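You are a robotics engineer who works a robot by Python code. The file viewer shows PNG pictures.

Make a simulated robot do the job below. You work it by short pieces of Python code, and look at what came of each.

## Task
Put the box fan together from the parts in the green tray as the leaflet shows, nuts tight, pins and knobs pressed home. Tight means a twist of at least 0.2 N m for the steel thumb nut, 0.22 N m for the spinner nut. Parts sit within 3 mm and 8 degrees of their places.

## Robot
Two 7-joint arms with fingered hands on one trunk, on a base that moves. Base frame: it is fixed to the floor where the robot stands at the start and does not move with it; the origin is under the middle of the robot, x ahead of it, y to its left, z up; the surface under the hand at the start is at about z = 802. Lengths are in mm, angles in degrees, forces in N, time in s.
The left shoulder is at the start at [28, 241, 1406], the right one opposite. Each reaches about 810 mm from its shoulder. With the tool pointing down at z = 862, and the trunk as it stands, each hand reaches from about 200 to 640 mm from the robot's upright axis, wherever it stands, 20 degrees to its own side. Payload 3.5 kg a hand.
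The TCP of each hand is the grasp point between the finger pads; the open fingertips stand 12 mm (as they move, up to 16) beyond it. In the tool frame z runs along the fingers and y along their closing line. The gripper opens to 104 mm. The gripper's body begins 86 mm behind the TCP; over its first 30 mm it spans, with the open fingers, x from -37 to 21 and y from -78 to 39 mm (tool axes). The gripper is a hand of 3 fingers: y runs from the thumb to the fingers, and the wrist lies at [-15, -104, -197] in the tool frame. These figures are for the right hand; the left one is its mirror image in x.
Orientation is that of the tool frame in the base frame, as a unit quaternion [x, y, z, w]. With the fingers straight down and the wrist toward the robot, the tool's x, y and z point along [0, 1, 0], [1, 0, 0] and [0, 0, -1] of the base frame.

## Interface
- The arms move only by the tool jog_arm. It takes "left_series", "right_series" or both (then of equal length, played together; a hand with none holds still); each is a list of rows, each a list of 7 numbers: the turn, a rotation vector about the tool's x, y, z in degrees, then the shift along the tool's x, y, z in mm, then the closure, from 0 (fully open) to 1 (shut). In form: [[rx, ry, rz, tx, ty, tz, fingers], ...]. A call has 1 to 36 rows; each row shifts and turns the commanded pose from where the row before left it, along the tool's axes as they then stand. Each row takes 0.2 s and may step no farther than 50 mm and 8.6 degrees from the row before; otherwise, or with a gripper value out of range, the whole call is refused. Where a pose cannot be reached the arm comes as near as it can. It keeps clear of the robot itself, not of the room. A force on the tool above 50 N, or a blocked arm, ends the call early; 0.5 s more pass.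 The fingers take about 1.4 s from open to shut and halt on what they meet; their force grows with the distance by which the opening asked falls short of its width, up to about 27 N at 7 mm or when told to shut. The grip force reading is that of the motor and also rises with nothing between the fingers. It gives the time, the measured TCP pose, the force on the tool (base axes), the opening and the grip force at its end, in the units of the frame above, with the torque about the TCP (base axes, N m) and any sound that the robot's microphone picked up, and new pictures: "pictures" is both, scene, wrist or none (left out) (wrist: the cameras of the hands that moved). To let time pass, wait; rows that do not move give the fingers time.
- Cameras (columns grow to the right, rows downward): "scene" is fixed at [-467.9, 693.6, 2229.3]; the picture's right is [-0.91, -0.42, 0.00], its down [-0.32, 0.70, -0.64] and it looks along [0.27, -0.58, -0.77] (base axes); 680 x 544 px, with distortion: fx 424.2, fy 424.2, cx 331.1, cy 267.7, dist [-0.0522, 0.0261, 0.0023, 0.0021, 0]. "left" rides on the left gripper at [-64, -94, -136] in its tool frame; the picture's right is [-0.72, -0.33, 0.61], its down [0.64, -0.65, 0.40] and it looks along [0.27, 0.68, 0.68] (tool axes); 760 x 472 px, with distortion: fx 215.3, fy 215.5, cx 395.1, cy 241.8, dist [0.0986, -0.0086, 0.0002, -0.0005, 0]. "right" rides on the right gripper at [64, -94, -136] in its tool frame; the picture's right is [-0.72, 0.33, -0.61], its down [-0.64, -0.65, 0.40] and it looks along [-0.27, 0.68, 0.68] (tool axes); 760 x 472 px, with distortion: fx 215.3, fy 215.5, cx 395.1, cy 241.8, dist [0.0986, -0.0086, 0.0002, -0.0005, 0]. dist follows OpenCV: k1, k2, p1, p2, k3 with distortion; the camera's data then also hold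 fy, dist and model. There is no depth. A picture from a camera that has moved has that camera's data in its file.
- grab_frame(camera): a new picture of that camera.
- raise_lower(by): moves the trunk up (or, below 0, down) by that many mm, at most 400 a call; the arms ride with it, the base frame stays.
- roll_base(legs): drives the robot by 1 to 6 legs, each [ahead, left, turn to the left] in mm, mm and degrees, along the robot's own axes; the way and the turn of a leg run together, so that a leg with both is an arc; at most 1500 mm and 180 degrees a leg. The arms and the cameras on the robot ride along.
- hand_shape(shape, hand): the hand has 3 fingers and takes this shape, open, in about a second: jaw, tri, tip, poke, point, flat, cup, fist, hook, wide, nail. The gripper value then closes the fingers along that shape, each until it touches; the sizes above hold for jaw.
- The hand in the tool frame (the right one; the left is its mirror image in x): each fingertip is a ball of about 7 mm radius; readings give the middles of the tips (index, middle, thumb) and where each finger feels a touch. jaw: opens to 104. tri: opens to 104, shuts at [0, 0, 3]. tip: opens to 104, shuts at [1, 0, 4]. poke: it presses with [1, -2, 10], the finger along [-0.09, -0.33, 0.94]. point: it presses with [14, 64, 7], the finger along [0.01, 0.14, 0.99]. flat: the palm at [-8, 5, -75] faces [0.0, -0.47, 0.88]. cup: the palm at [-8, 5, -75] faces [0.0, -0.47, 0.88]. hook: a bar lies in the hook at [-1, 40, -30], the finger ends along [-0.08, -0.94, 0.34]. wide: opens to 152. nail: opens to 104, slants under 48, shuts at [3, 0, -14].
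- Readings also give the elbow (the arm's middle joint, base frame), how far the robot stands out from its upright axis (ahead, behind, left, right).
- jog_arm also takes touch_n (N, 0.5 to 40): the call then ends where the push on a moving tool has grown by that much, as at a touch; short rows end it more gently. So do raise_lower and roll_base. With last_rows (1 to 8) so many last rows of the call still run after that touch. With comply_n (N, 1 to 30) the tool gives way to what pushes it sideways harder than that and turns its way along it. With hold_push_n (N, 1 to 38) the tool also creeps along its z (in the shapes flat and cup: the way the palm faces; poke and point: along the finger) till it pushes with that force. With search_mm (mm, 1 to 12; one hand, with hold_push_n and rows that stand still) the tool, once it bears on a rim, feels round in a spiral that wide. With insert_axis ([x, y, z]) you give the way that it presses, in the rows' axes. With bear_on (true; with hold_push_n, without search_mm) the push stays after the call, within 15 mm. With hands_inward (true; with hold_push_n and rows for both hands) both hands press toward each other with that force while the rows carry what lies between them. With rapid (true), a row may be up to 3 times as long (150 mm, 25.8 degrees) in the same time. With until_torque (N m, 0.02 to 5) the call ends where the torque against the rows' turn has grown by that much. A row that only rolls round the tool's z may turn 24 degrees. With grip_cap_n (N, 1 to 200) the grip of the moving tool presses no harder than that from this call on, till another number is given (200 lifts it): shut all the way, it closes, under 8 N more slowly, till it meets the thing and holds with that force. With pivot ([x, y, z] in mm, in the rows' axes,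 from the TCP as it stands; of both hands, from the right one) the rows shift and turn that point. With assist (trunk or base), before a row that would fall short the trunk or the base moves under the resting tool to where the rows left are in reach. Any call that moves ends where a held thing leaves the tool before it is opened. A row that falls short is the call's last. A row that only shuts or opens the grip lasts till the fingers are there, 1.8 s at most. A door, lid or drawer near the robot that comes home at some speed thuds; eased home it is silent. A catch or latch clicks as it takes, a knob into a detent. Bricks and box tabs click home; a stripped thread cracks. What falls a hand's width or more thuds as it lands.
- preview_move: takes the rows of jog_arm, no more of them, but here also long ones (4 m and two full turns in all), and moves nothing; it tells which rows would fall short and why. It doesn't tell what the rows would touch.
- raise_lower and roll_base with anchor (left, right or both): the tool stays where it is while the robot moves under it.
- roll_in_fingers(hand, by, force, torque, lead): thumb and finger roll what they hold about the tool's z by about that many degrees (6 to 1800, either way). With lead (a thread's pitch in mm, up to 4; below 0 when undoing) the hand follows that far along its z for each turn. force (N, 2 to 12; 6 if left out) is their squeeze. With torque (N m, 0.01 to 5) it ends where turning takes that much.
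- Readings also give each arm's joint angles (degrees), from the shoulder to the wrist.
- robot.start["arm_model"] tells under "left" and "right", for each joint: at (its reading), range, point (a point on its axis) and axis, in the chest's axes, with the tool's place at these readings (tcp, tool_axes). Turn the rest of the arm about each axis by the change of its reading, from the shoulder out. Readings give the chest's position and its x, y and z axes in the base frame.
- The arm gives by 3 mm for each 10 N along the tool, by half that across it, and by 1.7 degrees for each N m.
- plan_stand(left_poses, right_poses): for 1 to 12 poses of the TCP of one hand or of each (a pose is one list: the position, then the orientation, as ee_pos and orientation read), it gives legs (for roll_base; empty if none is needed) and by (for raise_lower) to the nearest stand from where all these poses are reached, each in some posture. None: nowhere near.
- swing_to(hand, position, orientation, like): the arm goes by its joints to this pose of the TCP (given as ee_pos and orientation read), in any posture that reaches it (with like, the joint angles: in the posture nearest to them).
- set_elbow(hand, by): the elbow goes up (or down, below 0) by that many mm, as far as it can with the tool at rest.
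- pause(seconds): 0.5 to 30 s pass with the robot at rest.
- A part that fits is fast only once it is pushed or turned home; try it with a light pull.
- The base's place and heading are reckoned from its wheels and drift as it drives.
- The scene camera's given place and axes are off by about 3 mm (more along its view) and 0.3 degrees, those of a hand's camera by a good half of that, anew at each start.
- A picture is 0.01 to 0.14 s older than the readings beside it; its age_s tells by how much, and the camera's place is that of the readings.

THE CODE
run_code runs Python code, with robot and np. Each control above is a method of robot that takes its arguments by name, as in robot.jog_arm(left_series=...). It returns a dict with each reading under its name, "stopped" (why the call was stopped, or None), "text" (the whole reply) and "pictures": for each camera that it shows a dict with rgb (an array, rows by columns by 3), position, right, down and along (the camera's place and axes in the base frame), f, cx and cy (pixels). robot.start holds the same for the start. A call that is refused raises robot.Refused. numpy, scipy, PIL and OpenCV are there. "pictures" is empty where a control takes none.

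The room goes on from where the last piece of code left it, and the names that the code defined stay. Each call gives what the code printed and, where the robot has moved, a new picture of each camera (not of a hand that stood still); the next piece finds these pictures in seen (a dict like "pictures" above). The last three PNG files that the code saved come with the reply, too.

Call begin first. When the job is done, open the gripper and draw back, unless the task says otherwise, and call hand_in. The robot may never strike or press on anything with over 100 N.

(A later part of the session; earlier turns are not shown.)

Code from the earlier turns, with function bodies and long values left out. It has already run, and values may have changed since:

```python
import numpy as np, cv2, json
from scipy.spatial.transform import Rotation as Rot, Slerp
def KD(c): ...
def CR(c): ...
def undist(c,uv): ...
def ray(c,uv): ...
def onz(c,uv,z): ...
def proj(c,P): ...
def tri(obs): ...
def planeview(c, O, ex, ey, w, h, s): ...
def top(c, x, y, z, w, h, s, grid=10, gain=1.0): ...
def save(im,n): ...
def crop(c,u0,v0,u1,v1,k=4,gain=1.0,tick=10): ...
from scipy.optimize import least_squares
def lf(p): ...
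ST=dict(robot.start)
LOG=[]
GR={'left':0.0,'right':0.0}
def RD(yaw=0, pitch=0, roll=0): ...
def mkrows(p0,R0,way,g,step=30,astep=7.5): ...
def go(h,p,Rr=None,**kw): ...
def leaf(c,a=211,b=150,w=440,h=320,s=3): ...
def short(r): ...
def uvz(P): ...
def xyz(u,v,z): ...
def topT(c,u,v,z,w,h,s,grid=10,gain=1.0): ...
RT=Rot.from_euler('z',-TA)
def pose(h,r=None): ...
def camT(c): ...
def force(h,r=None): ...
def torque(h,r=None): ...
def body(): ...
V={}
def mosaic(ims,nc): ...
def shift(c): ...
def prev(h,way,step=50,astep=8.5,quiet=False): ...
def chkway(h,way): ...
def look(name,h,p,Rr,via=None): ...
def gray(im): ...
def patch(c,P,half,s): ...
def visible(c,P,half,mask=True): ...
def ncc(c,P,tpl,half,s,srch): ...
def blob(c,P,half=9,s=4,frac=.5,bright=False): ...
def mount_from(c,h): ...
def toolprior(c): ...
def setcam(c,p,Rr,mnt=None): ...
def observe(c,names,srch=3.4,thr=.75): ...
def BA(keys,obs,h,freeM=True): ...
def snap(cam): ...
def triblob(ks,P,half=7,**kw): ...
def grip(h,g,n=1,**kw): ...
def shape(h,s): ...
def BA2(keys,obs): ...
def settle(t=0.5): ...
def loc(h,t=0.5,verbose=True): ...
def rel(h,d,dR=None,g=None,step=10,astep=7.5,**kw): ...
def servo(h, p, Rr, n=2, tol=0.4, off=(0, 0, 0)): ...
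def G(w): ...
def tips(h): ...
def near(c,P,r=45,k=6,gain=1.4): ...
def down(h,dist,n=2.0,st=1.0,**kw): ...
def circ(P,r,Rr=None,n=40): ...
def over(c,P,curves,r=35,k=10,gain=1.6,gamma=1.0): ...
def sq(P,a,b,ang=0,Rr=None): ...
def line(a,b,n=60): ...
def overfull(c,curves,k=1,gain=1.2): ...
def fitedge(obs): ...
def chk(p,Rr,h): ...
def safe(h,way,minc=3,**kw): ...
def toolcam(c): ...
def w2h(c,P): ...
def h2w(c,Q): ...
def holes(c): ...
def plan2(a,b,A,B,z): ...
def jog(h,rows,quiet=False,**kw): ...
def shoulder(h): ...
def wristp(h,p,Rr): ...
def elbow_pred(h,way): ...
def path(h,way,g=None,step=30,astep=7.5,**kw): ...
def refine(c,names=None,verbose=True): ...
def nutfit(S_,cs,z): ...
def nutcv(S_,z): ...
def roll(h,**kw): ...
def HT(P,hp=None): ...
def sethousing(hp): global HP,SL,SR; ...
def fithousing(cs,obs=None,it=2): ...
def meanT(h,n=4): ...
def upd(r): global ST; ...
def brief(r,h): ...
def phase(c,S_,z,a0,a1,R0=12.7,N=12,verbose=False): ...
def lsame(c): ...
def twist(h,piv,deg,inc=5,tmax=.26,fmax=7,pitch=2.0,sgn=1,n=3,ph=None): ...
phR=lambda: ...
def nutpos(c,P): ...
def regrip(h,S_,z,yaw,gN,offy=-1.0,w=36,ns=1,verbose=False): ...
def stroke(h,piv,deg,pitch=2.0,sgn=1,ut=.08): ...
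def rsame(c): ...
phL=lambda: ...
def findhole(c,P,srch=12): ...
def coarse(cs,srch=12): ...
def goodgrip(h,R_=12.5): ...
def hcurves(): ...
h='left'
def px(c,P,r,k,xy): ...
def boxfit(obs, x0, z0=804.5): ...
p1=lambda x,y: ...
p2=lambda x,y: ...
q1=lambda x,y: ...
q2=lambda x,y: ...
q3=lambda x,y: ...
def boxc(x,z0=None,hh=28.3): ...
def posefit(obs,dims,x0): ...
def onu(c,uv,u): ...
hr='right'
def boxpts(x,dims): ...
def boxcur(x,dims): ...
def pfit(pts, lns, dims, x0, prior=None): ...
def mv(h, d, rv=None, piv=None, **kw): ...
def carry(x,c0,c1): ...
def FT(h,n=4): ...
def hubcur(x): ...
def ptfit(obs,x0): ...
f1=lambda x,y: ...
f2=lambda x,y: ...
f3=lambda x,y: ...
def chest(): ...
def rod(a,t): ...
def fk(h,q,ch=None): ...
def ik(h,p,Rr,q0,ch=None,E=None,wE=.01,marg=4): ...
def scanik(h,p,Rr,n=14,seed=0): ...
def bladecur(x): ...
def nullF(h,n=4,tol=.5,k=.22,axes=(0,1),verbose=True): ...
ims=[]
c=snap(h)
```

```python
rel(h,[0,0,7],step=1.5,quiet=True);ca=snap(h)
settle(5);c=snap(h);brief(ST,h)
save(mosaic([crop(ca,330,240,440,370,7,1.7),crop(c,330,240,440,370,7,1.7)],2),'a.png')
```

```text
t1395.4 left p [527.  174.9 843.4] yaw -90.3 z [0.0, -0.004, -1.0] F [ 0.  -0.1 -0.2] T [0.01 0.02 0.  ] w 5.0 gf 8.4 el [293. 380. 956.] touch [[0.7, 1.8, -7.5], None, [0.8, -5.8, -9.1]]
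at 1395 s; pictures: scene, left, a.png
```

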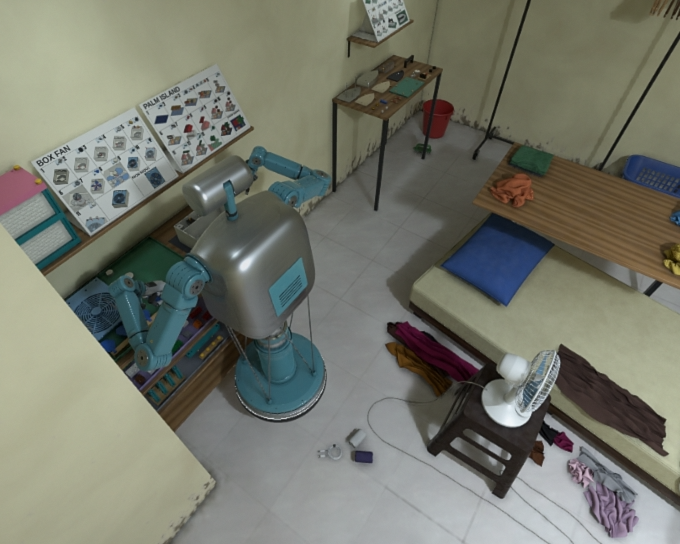

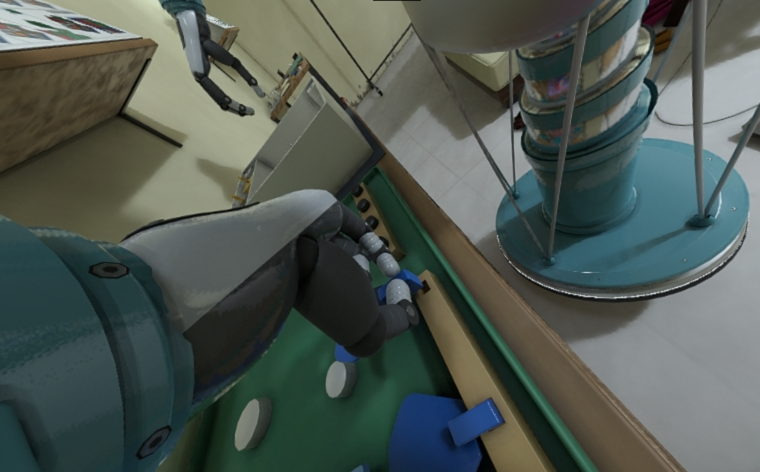

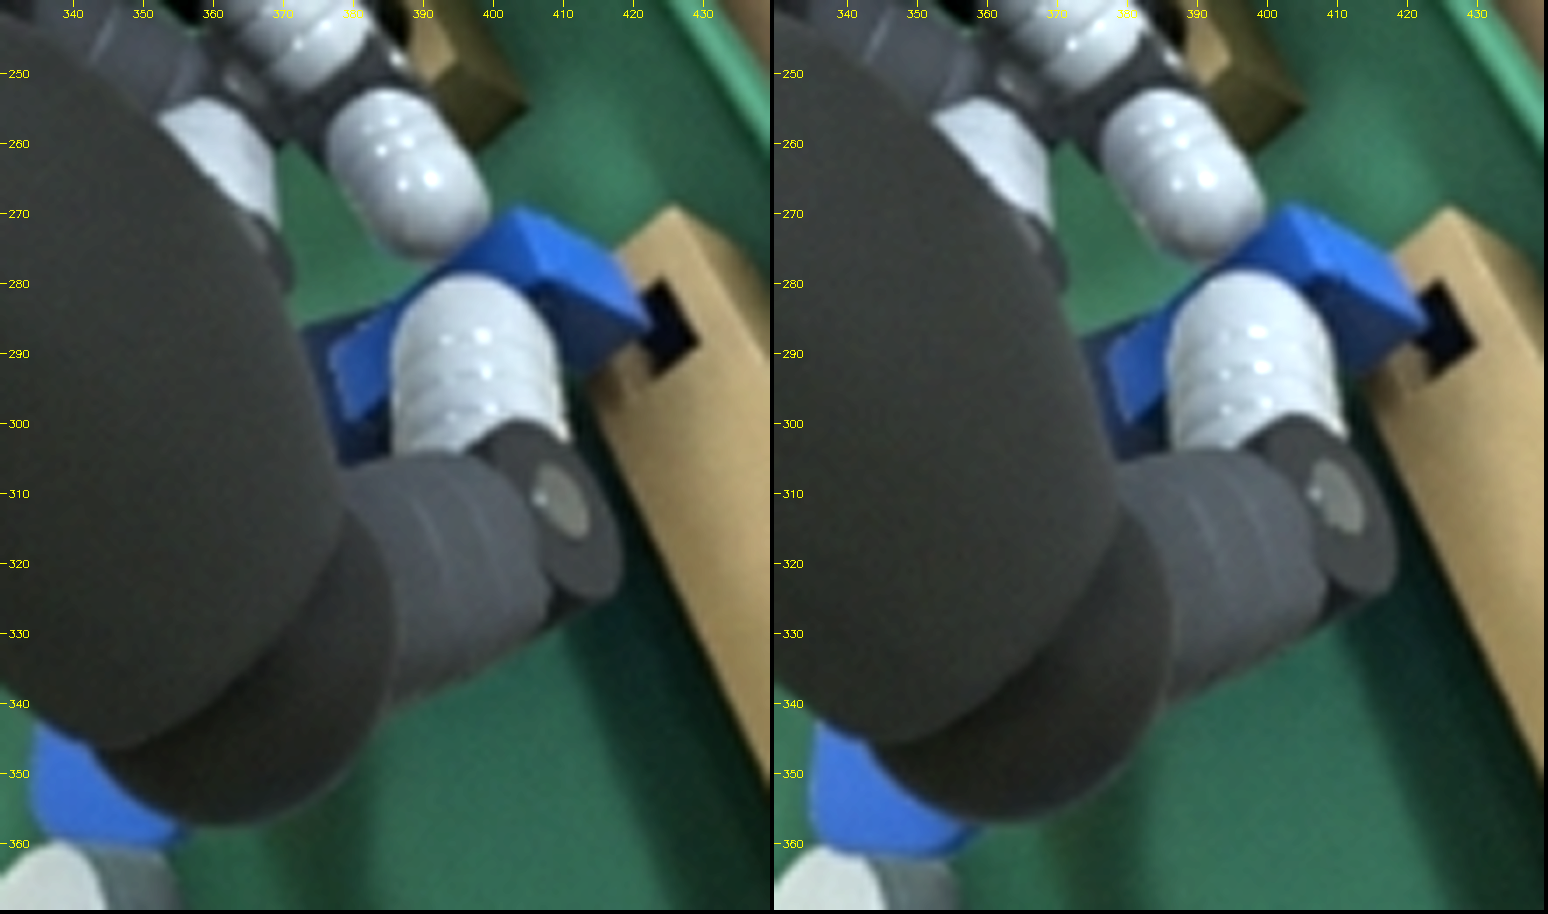

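```python
RB=RD(-88.4)
way=[((545,150,925),RD(-90)),((600,-60,932),RB),((629.3,-226.3,925),RB),((629.3,-226.3,887),RB)]
assert prev(h,way) and chkway(h,way)>3
p0,R0=pose(h)
rows=mkrows(p0,R0,way[:3],GR[h],22)+mkrows(np.array(way[2][0],float),RB,way[3:],GR[h],8)
print(len(rows),elbow_pred(h,way).max(0))
jog(h,rows)
c=snap(h);cr=snap(hr)
c=refine(c);cr=refine(cr)
HB=np.array([621.4,-224.5,870.4])
save(mosaic([over(c,HB+[0,0,12],[sq(HB,5.35,5.35,1.8)],40,10,1.8,.8),over(cr,HB+[20,0,12],[sq(HB,5.35,5.35,1.8)],60,8,1.8,.8)],2),'a.png')
```

```text
27 [ 538.    379.15 1071.01]
t1401.3 left p [ 630.  -225.6  884.1] yaw -88.3 z [0.0, 0.0, -1.0] F [0.7 0.  0.1] T [ 0.02 -0.01 -0.02] w 5.0 gf 9.1 el [ 529.  134. 1050.] touch [[-0.5, 4.1, -7.9], None, [0.3, -6.0, -7.2]] 
  refine n=7 med 0.23 corr [-0.14  0.22  0.45  0.26  0.08  0.01] tool [ 629.19 -225.07  885.09]
  refine n=5 med 0.19 corr [ 0.42 -0.16 -0.85 -0.02  0.07 -0.02] tool [ 629.9  -419.01  950.3 ]
at 1401 s; pictures: scene, left, a.png
```

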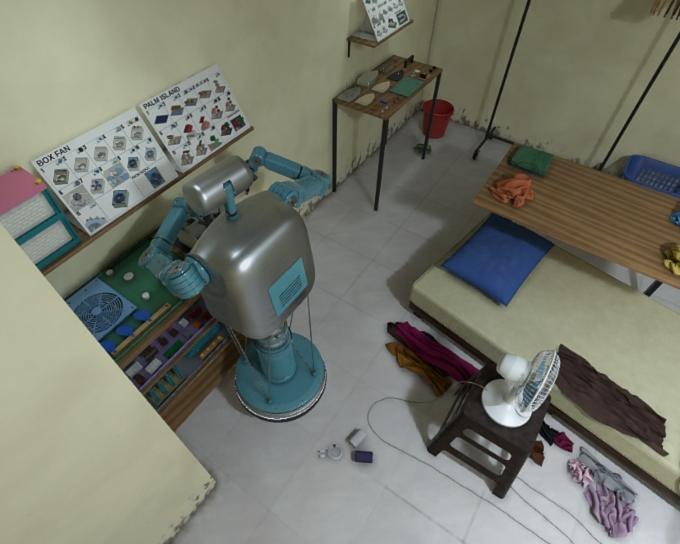

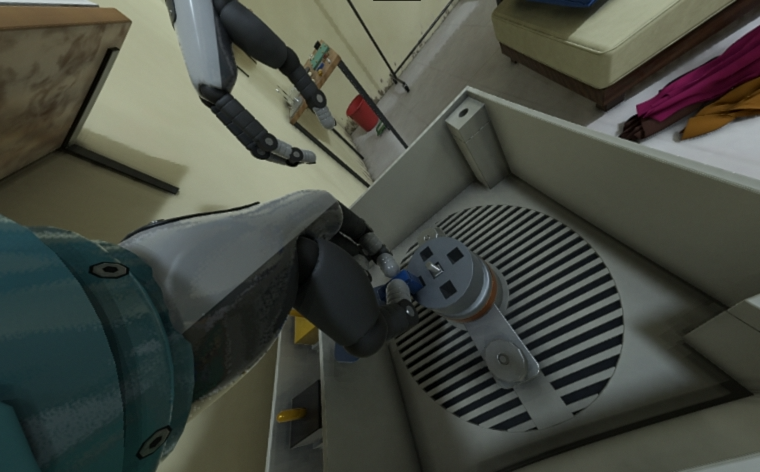

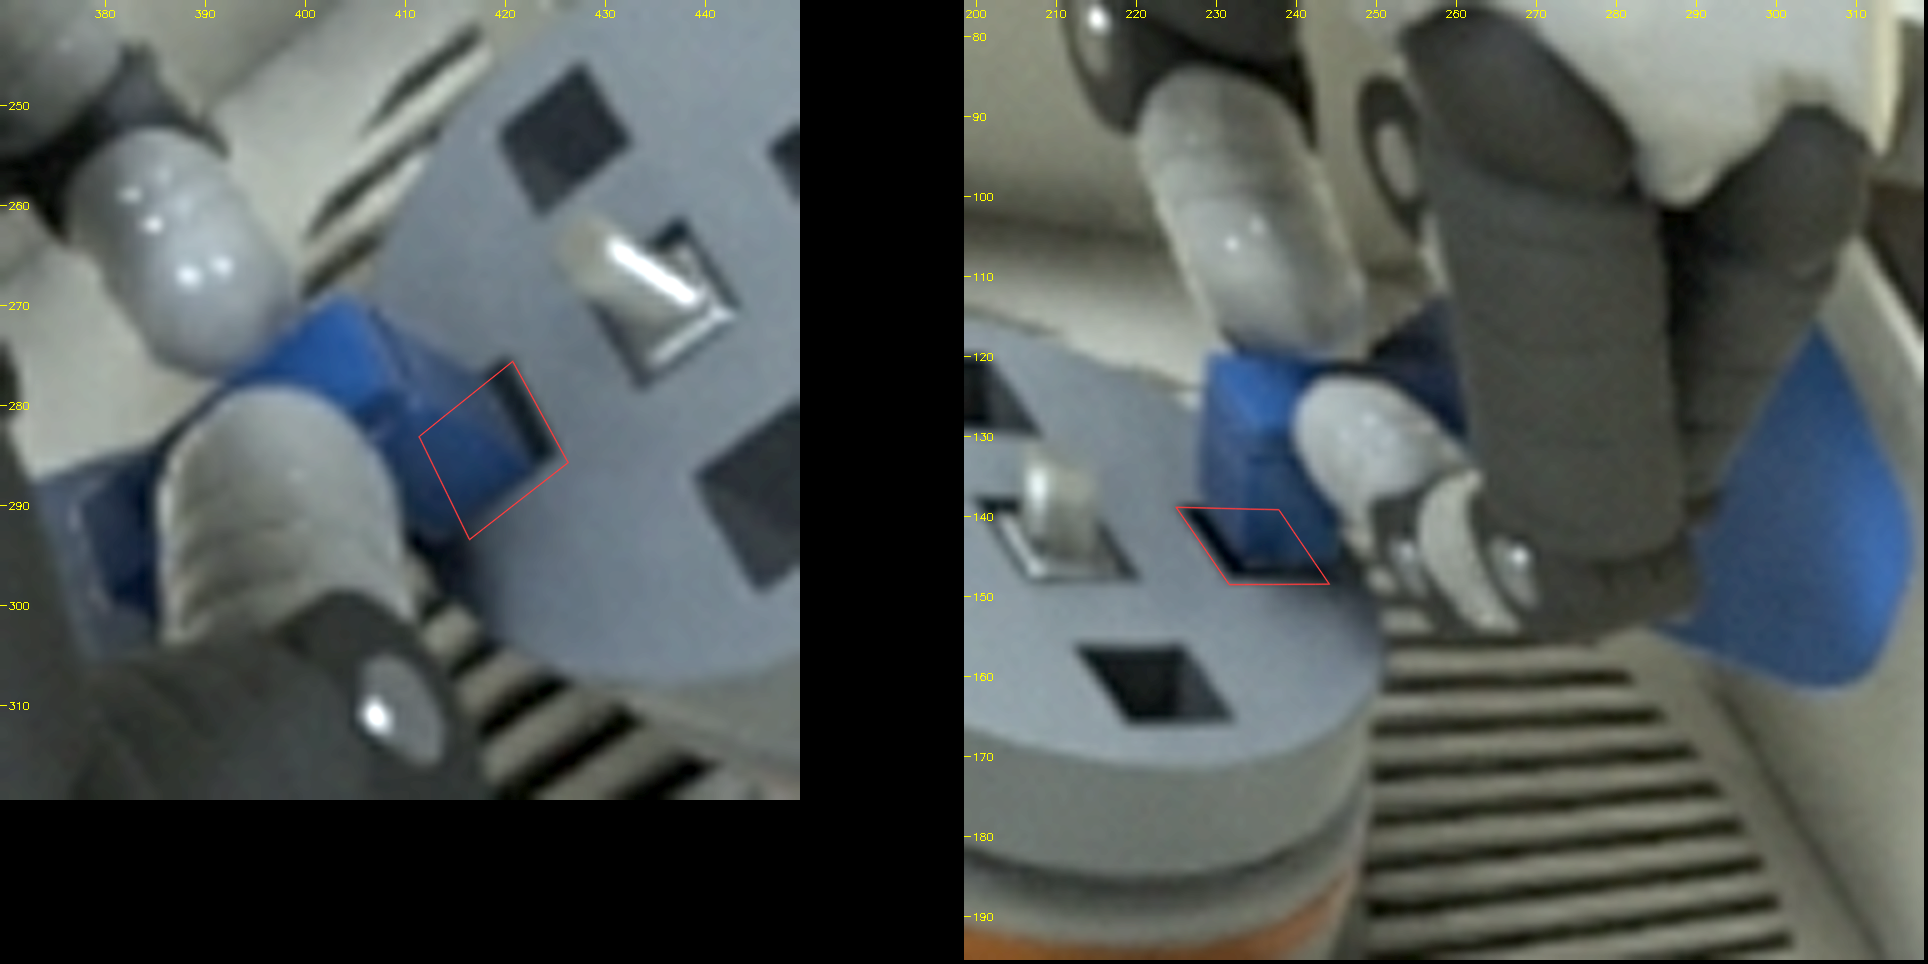

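```python
def blfit(obs,x0,L=None):
    def Q(k,L):
        return {'pil':(-4.9,4.9,-L),'pir':(-4.9,-4.9,-L),'pol':(4.9,4.9,-L),'por':(4.9,-4.9,-L),'til':(-4.7,4.7,4.5),'tir':(-4.7,-4.7,4.5),'tol':(24.2,4.7,4.5),'tor':(24.2,-4.7,4.5)}[k]
    def res(x):
        Rb=Rot.from_rotvec(np.radians(x[3:6]))*Rot.from_euler('z',x0[5],degrees=True);LL=L or x[6]
        return np.concatenate([proj(c,x[:3]+Rb.apply(Q(k,LL)))-np.array(uv) for c,k,uv in obs]+[[(x[6]-16)*.05],x[3:6]*.03])
    s=least_squares(res,np.r_[x0[:3],0,0,0,16.]);x=s.x;Rb=Rot.from_rotvec(np.radians(x[3:6]))*Rot.from_euler('z',x0[5],degrees=True)
    bt=x[:3]+Rb.apply([0,0,-(L or x[6])])
    print('peg top',np.round(x[:3],2),'bottom',np.round(bt,2),'rot rel',np.round(x[3:6],2),'L %.1f'%x[6],'rms %.2f'%np.sqrt(np.mean(s.fun**2)))
    return bt,x[3:6],np.r_[x[:3],np.degrees(Rb.as_rotvec())]
ob=[(c,'pil',(422,286)),(c,'pir',(417.5,276)),(c,'pol',(413,293.5)),(c,'tir',(403.5,269)),(c,'tor',(377,290.5)),(c,'tol',(381,300)),
(cr,'pir',(234,146)),(cr,'pil',(228,137.5)),(cr,'por',(245.5,146)),(cr,'til',(228.5,119.7)),(cr,'tir',(234,129))]
bt,rv,xb=blfit(ob,[621,-224,890,0,0,1.8])
def pegcur(x,L=16):
    Rb=Rot.from_rotvec(np.radians(x[3:]));return [sq(x[:3]+Rb.apply([0,0,-L]),4.9,4.9,0,Rb)]
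save(mosaic([over(c,HB+[0,0,12],bladecur(xb)+pegcur(xb),50,8,1.8,.8),over(cr,HB+[30,0,12],bladecur(xb)+pegcur(xb),60,8,1.8,.8)],2),'a.png')
```

```text
peg top [ 622.18 -223.74  889.45] bottom [ 622.89 -224.52  873.36] rot rel [-2.74 -2.53 -0.9 ] L 16.1 rms 0.34
at 1401 s; pictures: a.png
```

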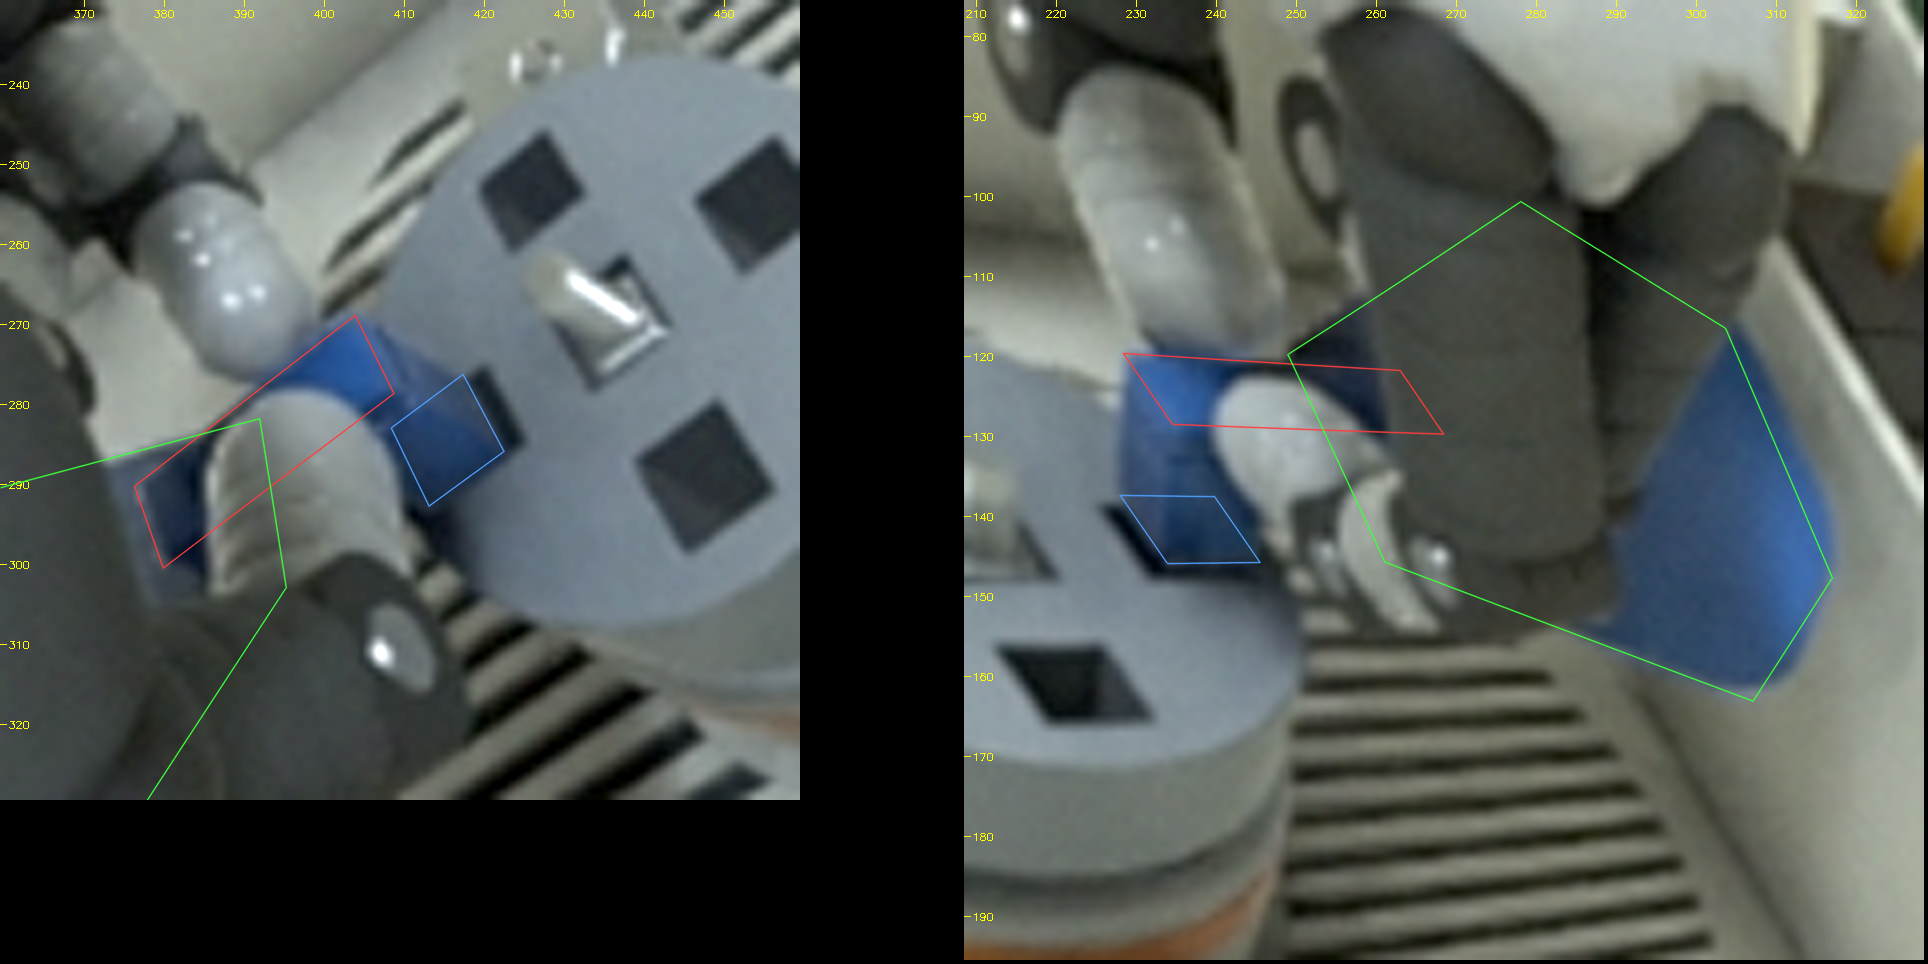

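```python
P,e=tri([(c,(425.8,253.5)),(cr,(222.2,161.1))]);print(P,e)
offh=P-[603.0,-244.1,870.4];print(offh)
tg=HB+offh;tg[2]=bt[2]-1
mv(h,tg-bt,[2.0,1.5,.6],bt,step=3)
down(h,20,1.5,1.0)
c=refine(snap(h));cr=refine(snap(hr))
save(mosaic([over(c,HB+[0,0,8],[sq(HB,5.35,5.35,1.8)],40,10,1.8,.8),over(cr,HB+[20,0,8],[sq(HB,5.35,5.35,1.8)],60,8,1.8,.8)],2),'a.png')
```

```text
[ 602.5  -244.23  871.12] [0.1, 0.2]
[-0.5  -0.13  0.72]
t1401.8 left p [ 627.3 -226.8  883.9] yaw -87.7 z [-0.026, 0.031, -0.999] F [ 0.1  0.4 -0.2] T [0.   0.03 0.02] w 4.9 gf 9.0 el [ 533.  126. 1061.] touch [[0.5, 3.9, -8.0], None, [0.5, -6.2, -8.1]] 
t1404.8 left p [ 628.4 -225.2  874.3] yaw -87.7 z [-0.028, 0.033, -0.999] F [ 0.3 -1.3 -1.2] T [-0.03  0.04 -0.04] w 4.7 gf 9.5 el [ 547.  133. 1092.] touch [[0.9, 4.0, -8.5], None, [0.5, -5.7, -8.5]] STOP:stopped in row 13 (left hand): the force on the tool changed by as much as was asked; the commanded pose now l
  refine n=7 med 0.23 corr [-0.22  0.25 -0.61  0.2   0.16 -0.07] tool [ 627.13 -225.04  874.14]
  refine n=6 med 0.27 corr [ 0.4  -0.07 -0.67 -0.03  0.07 -0.09] tool [ 629.96 -419.05  950.32]
at 1405 s; pictures: scene, left, a.png
```

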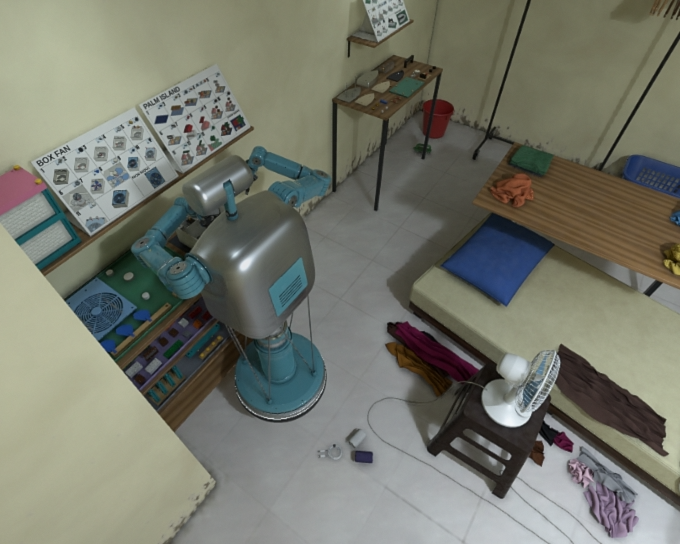

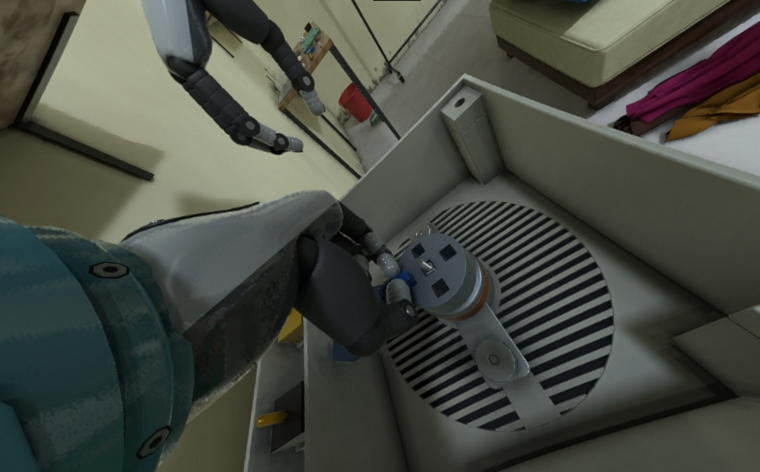

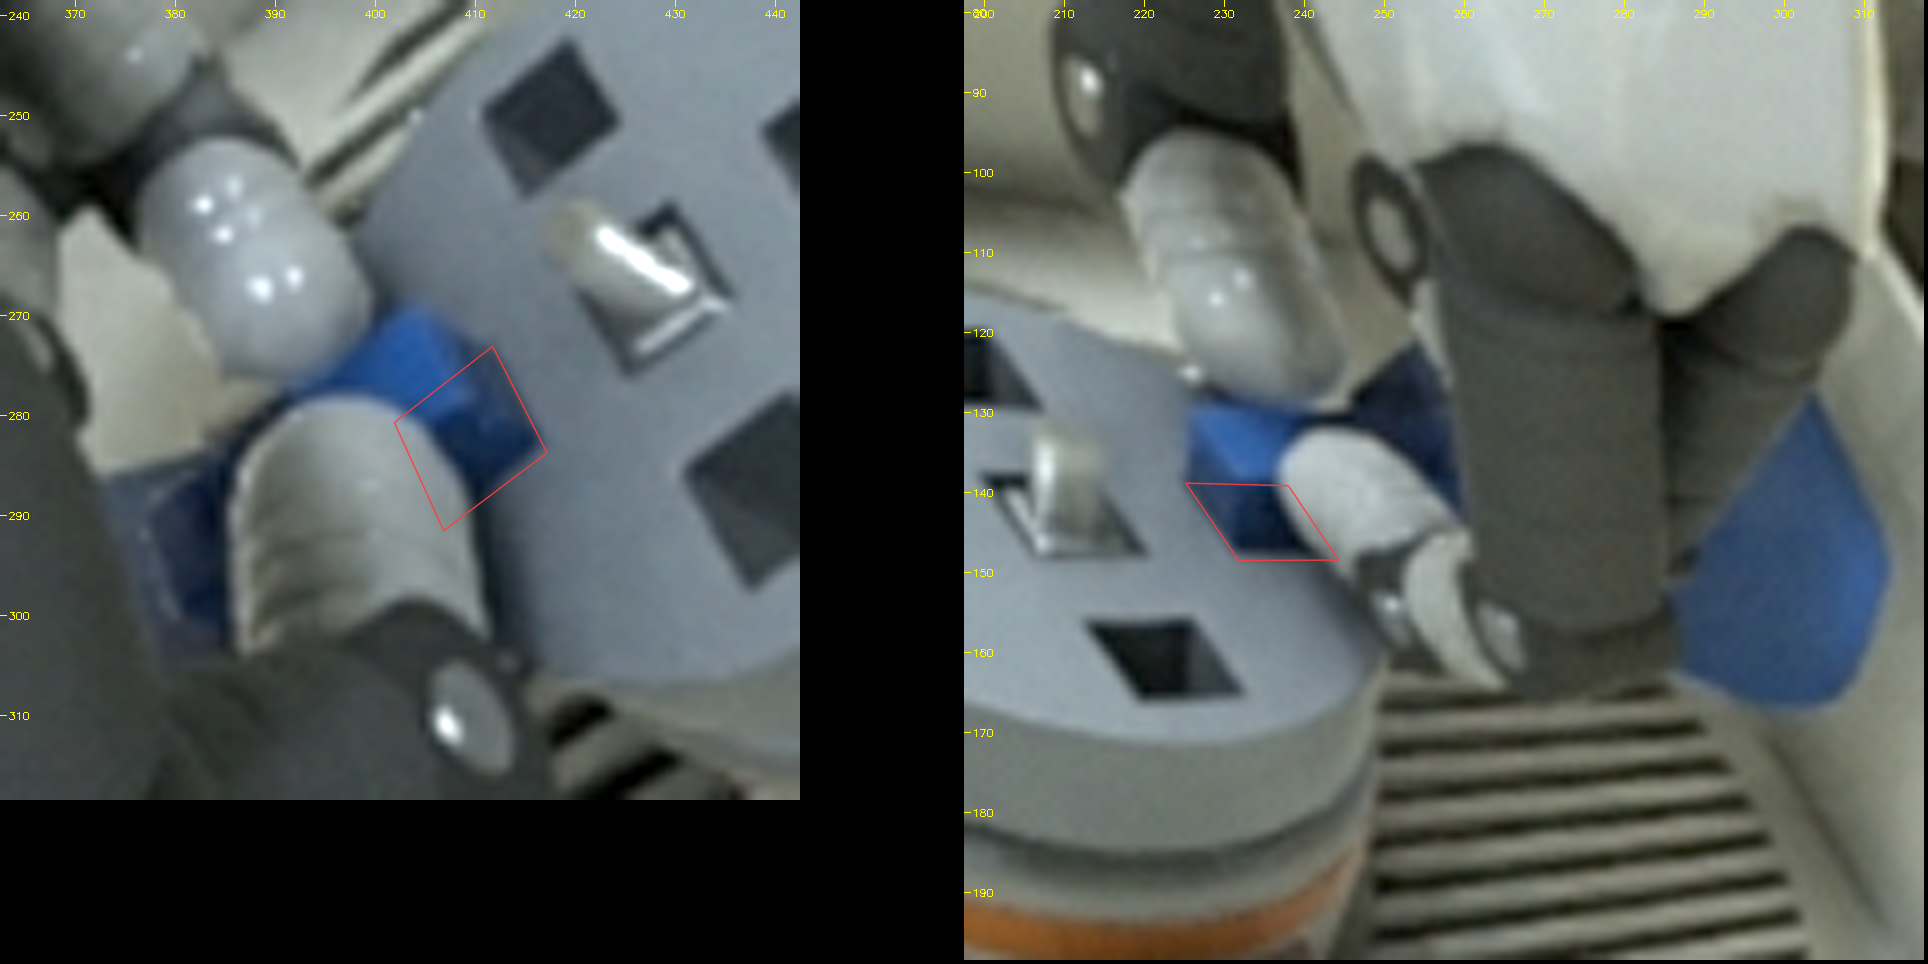

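```python
nullF(h,3)
down(h,12,2.0,1.0);FT(h,1)
c=refine(snap(h));cr=refine(snap(hr))
save(mosaic([over(c,HB+[0,0,4],[sq(HB,5.35,5.35,1.8)],40,10,1.8,.8),over(cr,HB+[20,0,4],[sq(HB,5.35,5.35,1.8)],60,8,1.8,.8)],2),'a.png')
```

```text
F [-0.04 -0.81 -0.8 ] p [ 628.5 -225.1  874.4]
   F [ 0.01 -0.71 -0.81] p [ 628.5 -225.2  874.4]
   F [-0.07 -1.06 -0.2 ] p [ 628.5 -225.2  874.4]
t1409.9 left p [ 626.6 -226.9  867.5] yaw -87.7 z [-0.026, 0.033, -0.999] F [ 1.  -1.  -1.4] T [-0.01 -0.   -0.01] w 4.6 gf 8.8 el [ 544.  135. 1091.] touch [[1.2, 3.5, -8.2], None, [0.3, -6.4, -6.9]] STOP:stopped in row 9 (left hand): the force on the tool changed by as much as was asked; the commanded pose now li
F [ 0.46 -0.46 -0.98] T [-0.01  0.03  0.01] p [ 626.7 -226.9  867.8] [[0.9, 4.7, -7.6], None, [-0.7, -5.6, -8.7]]
  refine n=7 med 0.29 corr [ 1.02  0.66  0.16  0.19  0.19 -0.09] tool [ 627.25 -225.11  867.99]
  refine n=6 med 0.27 corr [ 0.41 -0.07 -0.75 -0.03  0.06 -0.09] tool [ 630.01 -419.04  950.29]
at 1410 s; pictures: scene, left, a.png
```

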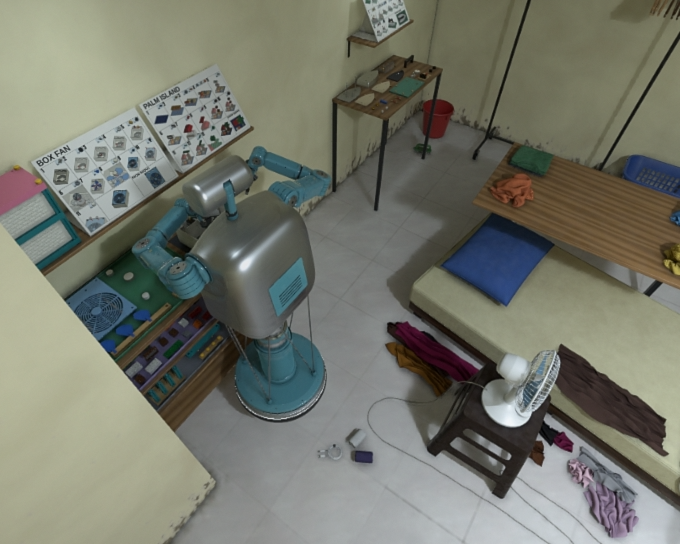

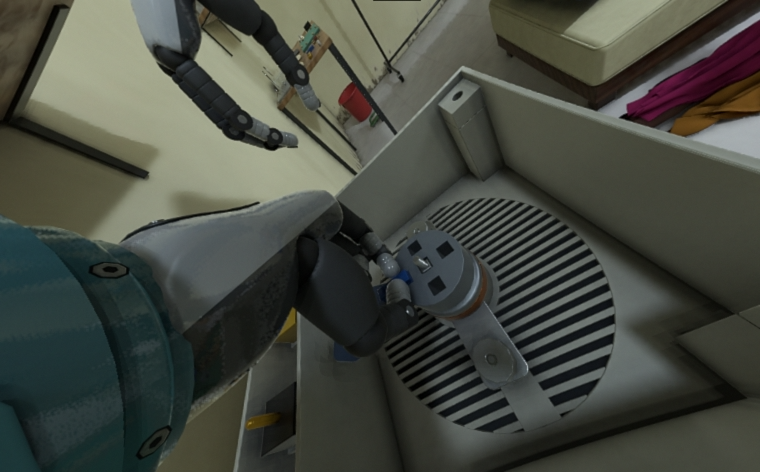

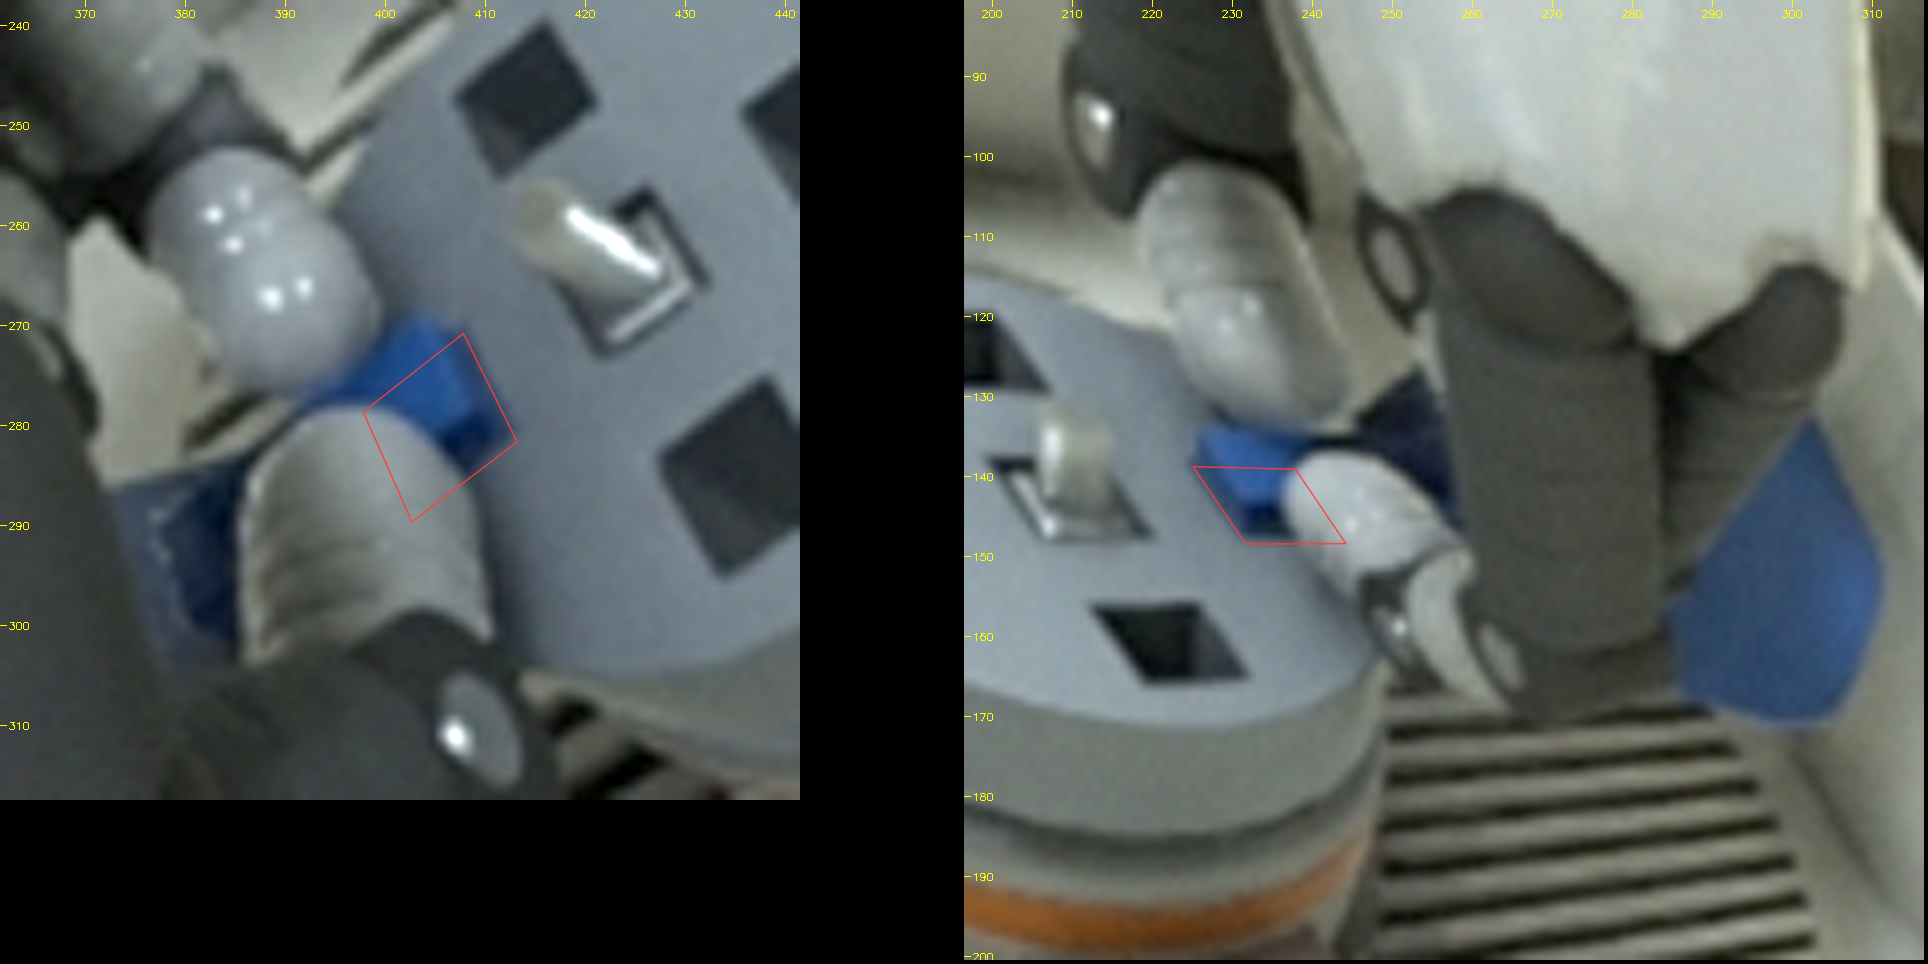

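```python
def press(h,N,maxd=5,st=.8):
    for i in range(int(maxd/st)):
        r=rel(h,[0,0,-st],quiet=True);r=grip(h,GR[h],3,quiet=True);F=RT.apply(r[h+'_mean force'])
        print('   z %.1f'%pose(h)[0][2],'F',np.round(F,1),'w',r[h+'_grip_width'])
        if F[2]>N or np.hypot(F[0],F[1])>4.5: break
    return F
press(h,4)
rel(h,[0,0,1.2],quiet=True)
grip(h,G(20),2)
safe(h,[((625,-226,925),RD(-88))],step=8)
c=loc(h);cr=loc(hr,0)
xb1=np.r_[HB,0,0,1.8]
save(mosaic([over(c,HB+[10,0,4],bladecur(xb1),50,8,1.8,.8),over(cr,HB+[30,0,4],bladecur(xb1),60,7,1.8,.8)],2),'a.png')
```

```text
z 867.8 F [ 1.9 -0.2 -0.6] w 4.7
   z 866.2 F [ 1.5 -0.1  0.8] w 4.7
   z 866.4 F [0.9 0.1 1.3] w 4.7
   z 866.2 F [ 1.  -0.   2.5] w 4.8
   z 865.9 F [1.1 0.1 4.5] w 5.3
t1417.6 left p [ 627.1 -225.5  865.7] yaw -87.7 z [-0.028, 0.035, -0.999] F [ 0.5 -0.2  1.5] T [ 0.01 -0.01 -0.02] w 21.5 gf 0.0 el [ 545.  133. 1090.]  
t1419.7 left p [ 626.2 -226.5  926.1] yaw -88.1 z [0.0, 0.0, -1.0] F [-0.4  0.6  0.5] T [-0.01 -0.02 -0.01] w 21.2 gf 0.1 el [ 551.  147. 1111.]  
  refine n=8 med 0.14 corr [-0.83  0.19 -0.41  0.14  0.01  0.04] tool [ 624.58 -225.82  925.34]
  refine n=5 med 0.21 corr [ 0.45 -0.35 -0.27 -0.01  0.06 -0.05] tool [ 629.95 -419.3   950.82]
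at 1420 s; pictures: scene, left, a.png
```

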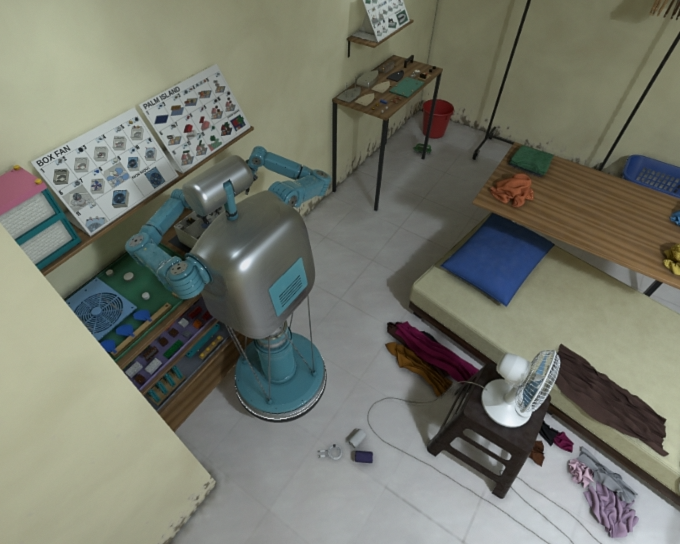

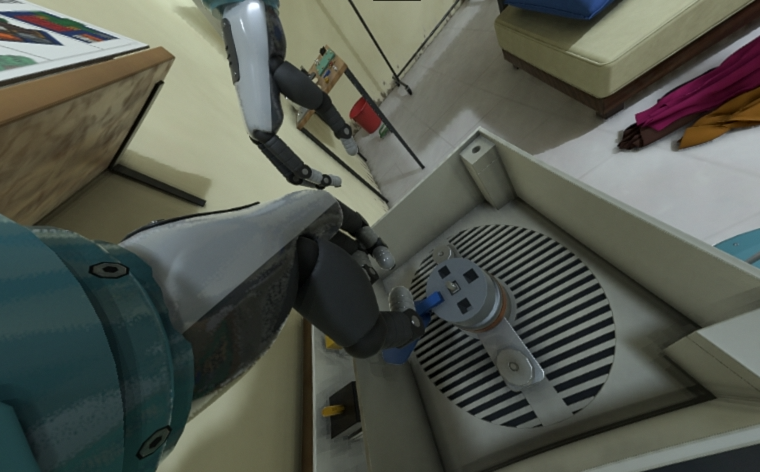

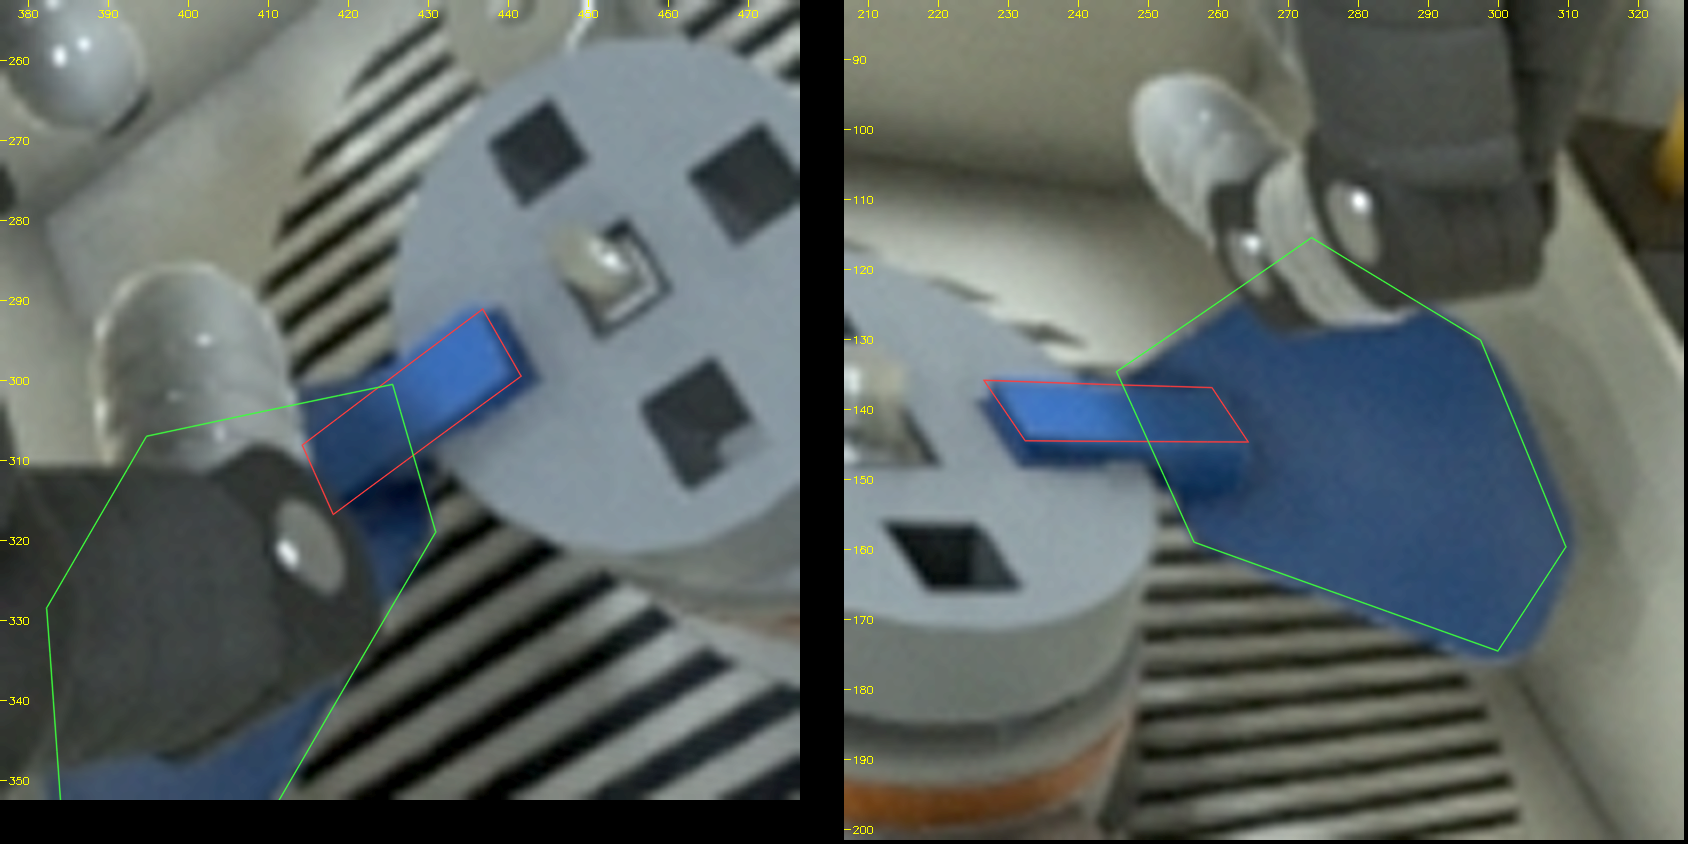

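```python
q0=np.array([10,30,0,115,80,-90,-50.])
for p,yw in [((526,176,816),-90),((526,260,816),-90),((526,260,850),-90),((530,220,920),-90)]:
    for E in ([280,380,950],[280,300,900]):
        q,e,pts=ik('left',np.array(p,float),RD(yw),q0,E=np.array(E),wE=.003,marg=1);print(p,'err %.1f'%e,np.round(q),np.round(pts[3]))
print([l for l in LOG if 'lean' in str(l)][:3])
b1,b2,b3=V['b1'],V['b2'],V['b3']
save(mosaic([top(b,530,300,826.7,300,70,5,10,1.6) for b in (b1,b2,b3)],1),'a.png')
```

```text
(526, 176, 816) err 0.0 [  7.  41.  -7. 119.  75. -89. -61.] [285. 376. 953.]
(526, 176, 816) err 0.0 [   7.   23.    5.  119.   65. -107.  -67.] [283. 303. 908.]
(526, 260, 816) err 0.0 [   3.   39.    9.  111.   79. -100.  -75.] [268. 376. 952.]
(526, 260, 816) err 0.0 [   7.   26.   18.  111.   68. -114.  -79.] [282. 321. 917.]
(526, 260, 850) err 0.0 [   6.   39.   12.  115.   81. -105.  -70.] [278. 377. 953.]
(526, 260, 850) err 0.0 [   8.   31.   17.  115.   75. -114.  -72.] [288. 343. 930.]
(530, 220, 920) err 0.0 [  16.   40.    8.  124.   87. -109.  -53.] [318. 381. 963.]
(530, 220, 920) err 0.0 [  17.   36.   11.  124.   85. -114.  -53.] [324. 362. 950.]
[]
at 1420 s; pictures: a.png
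```

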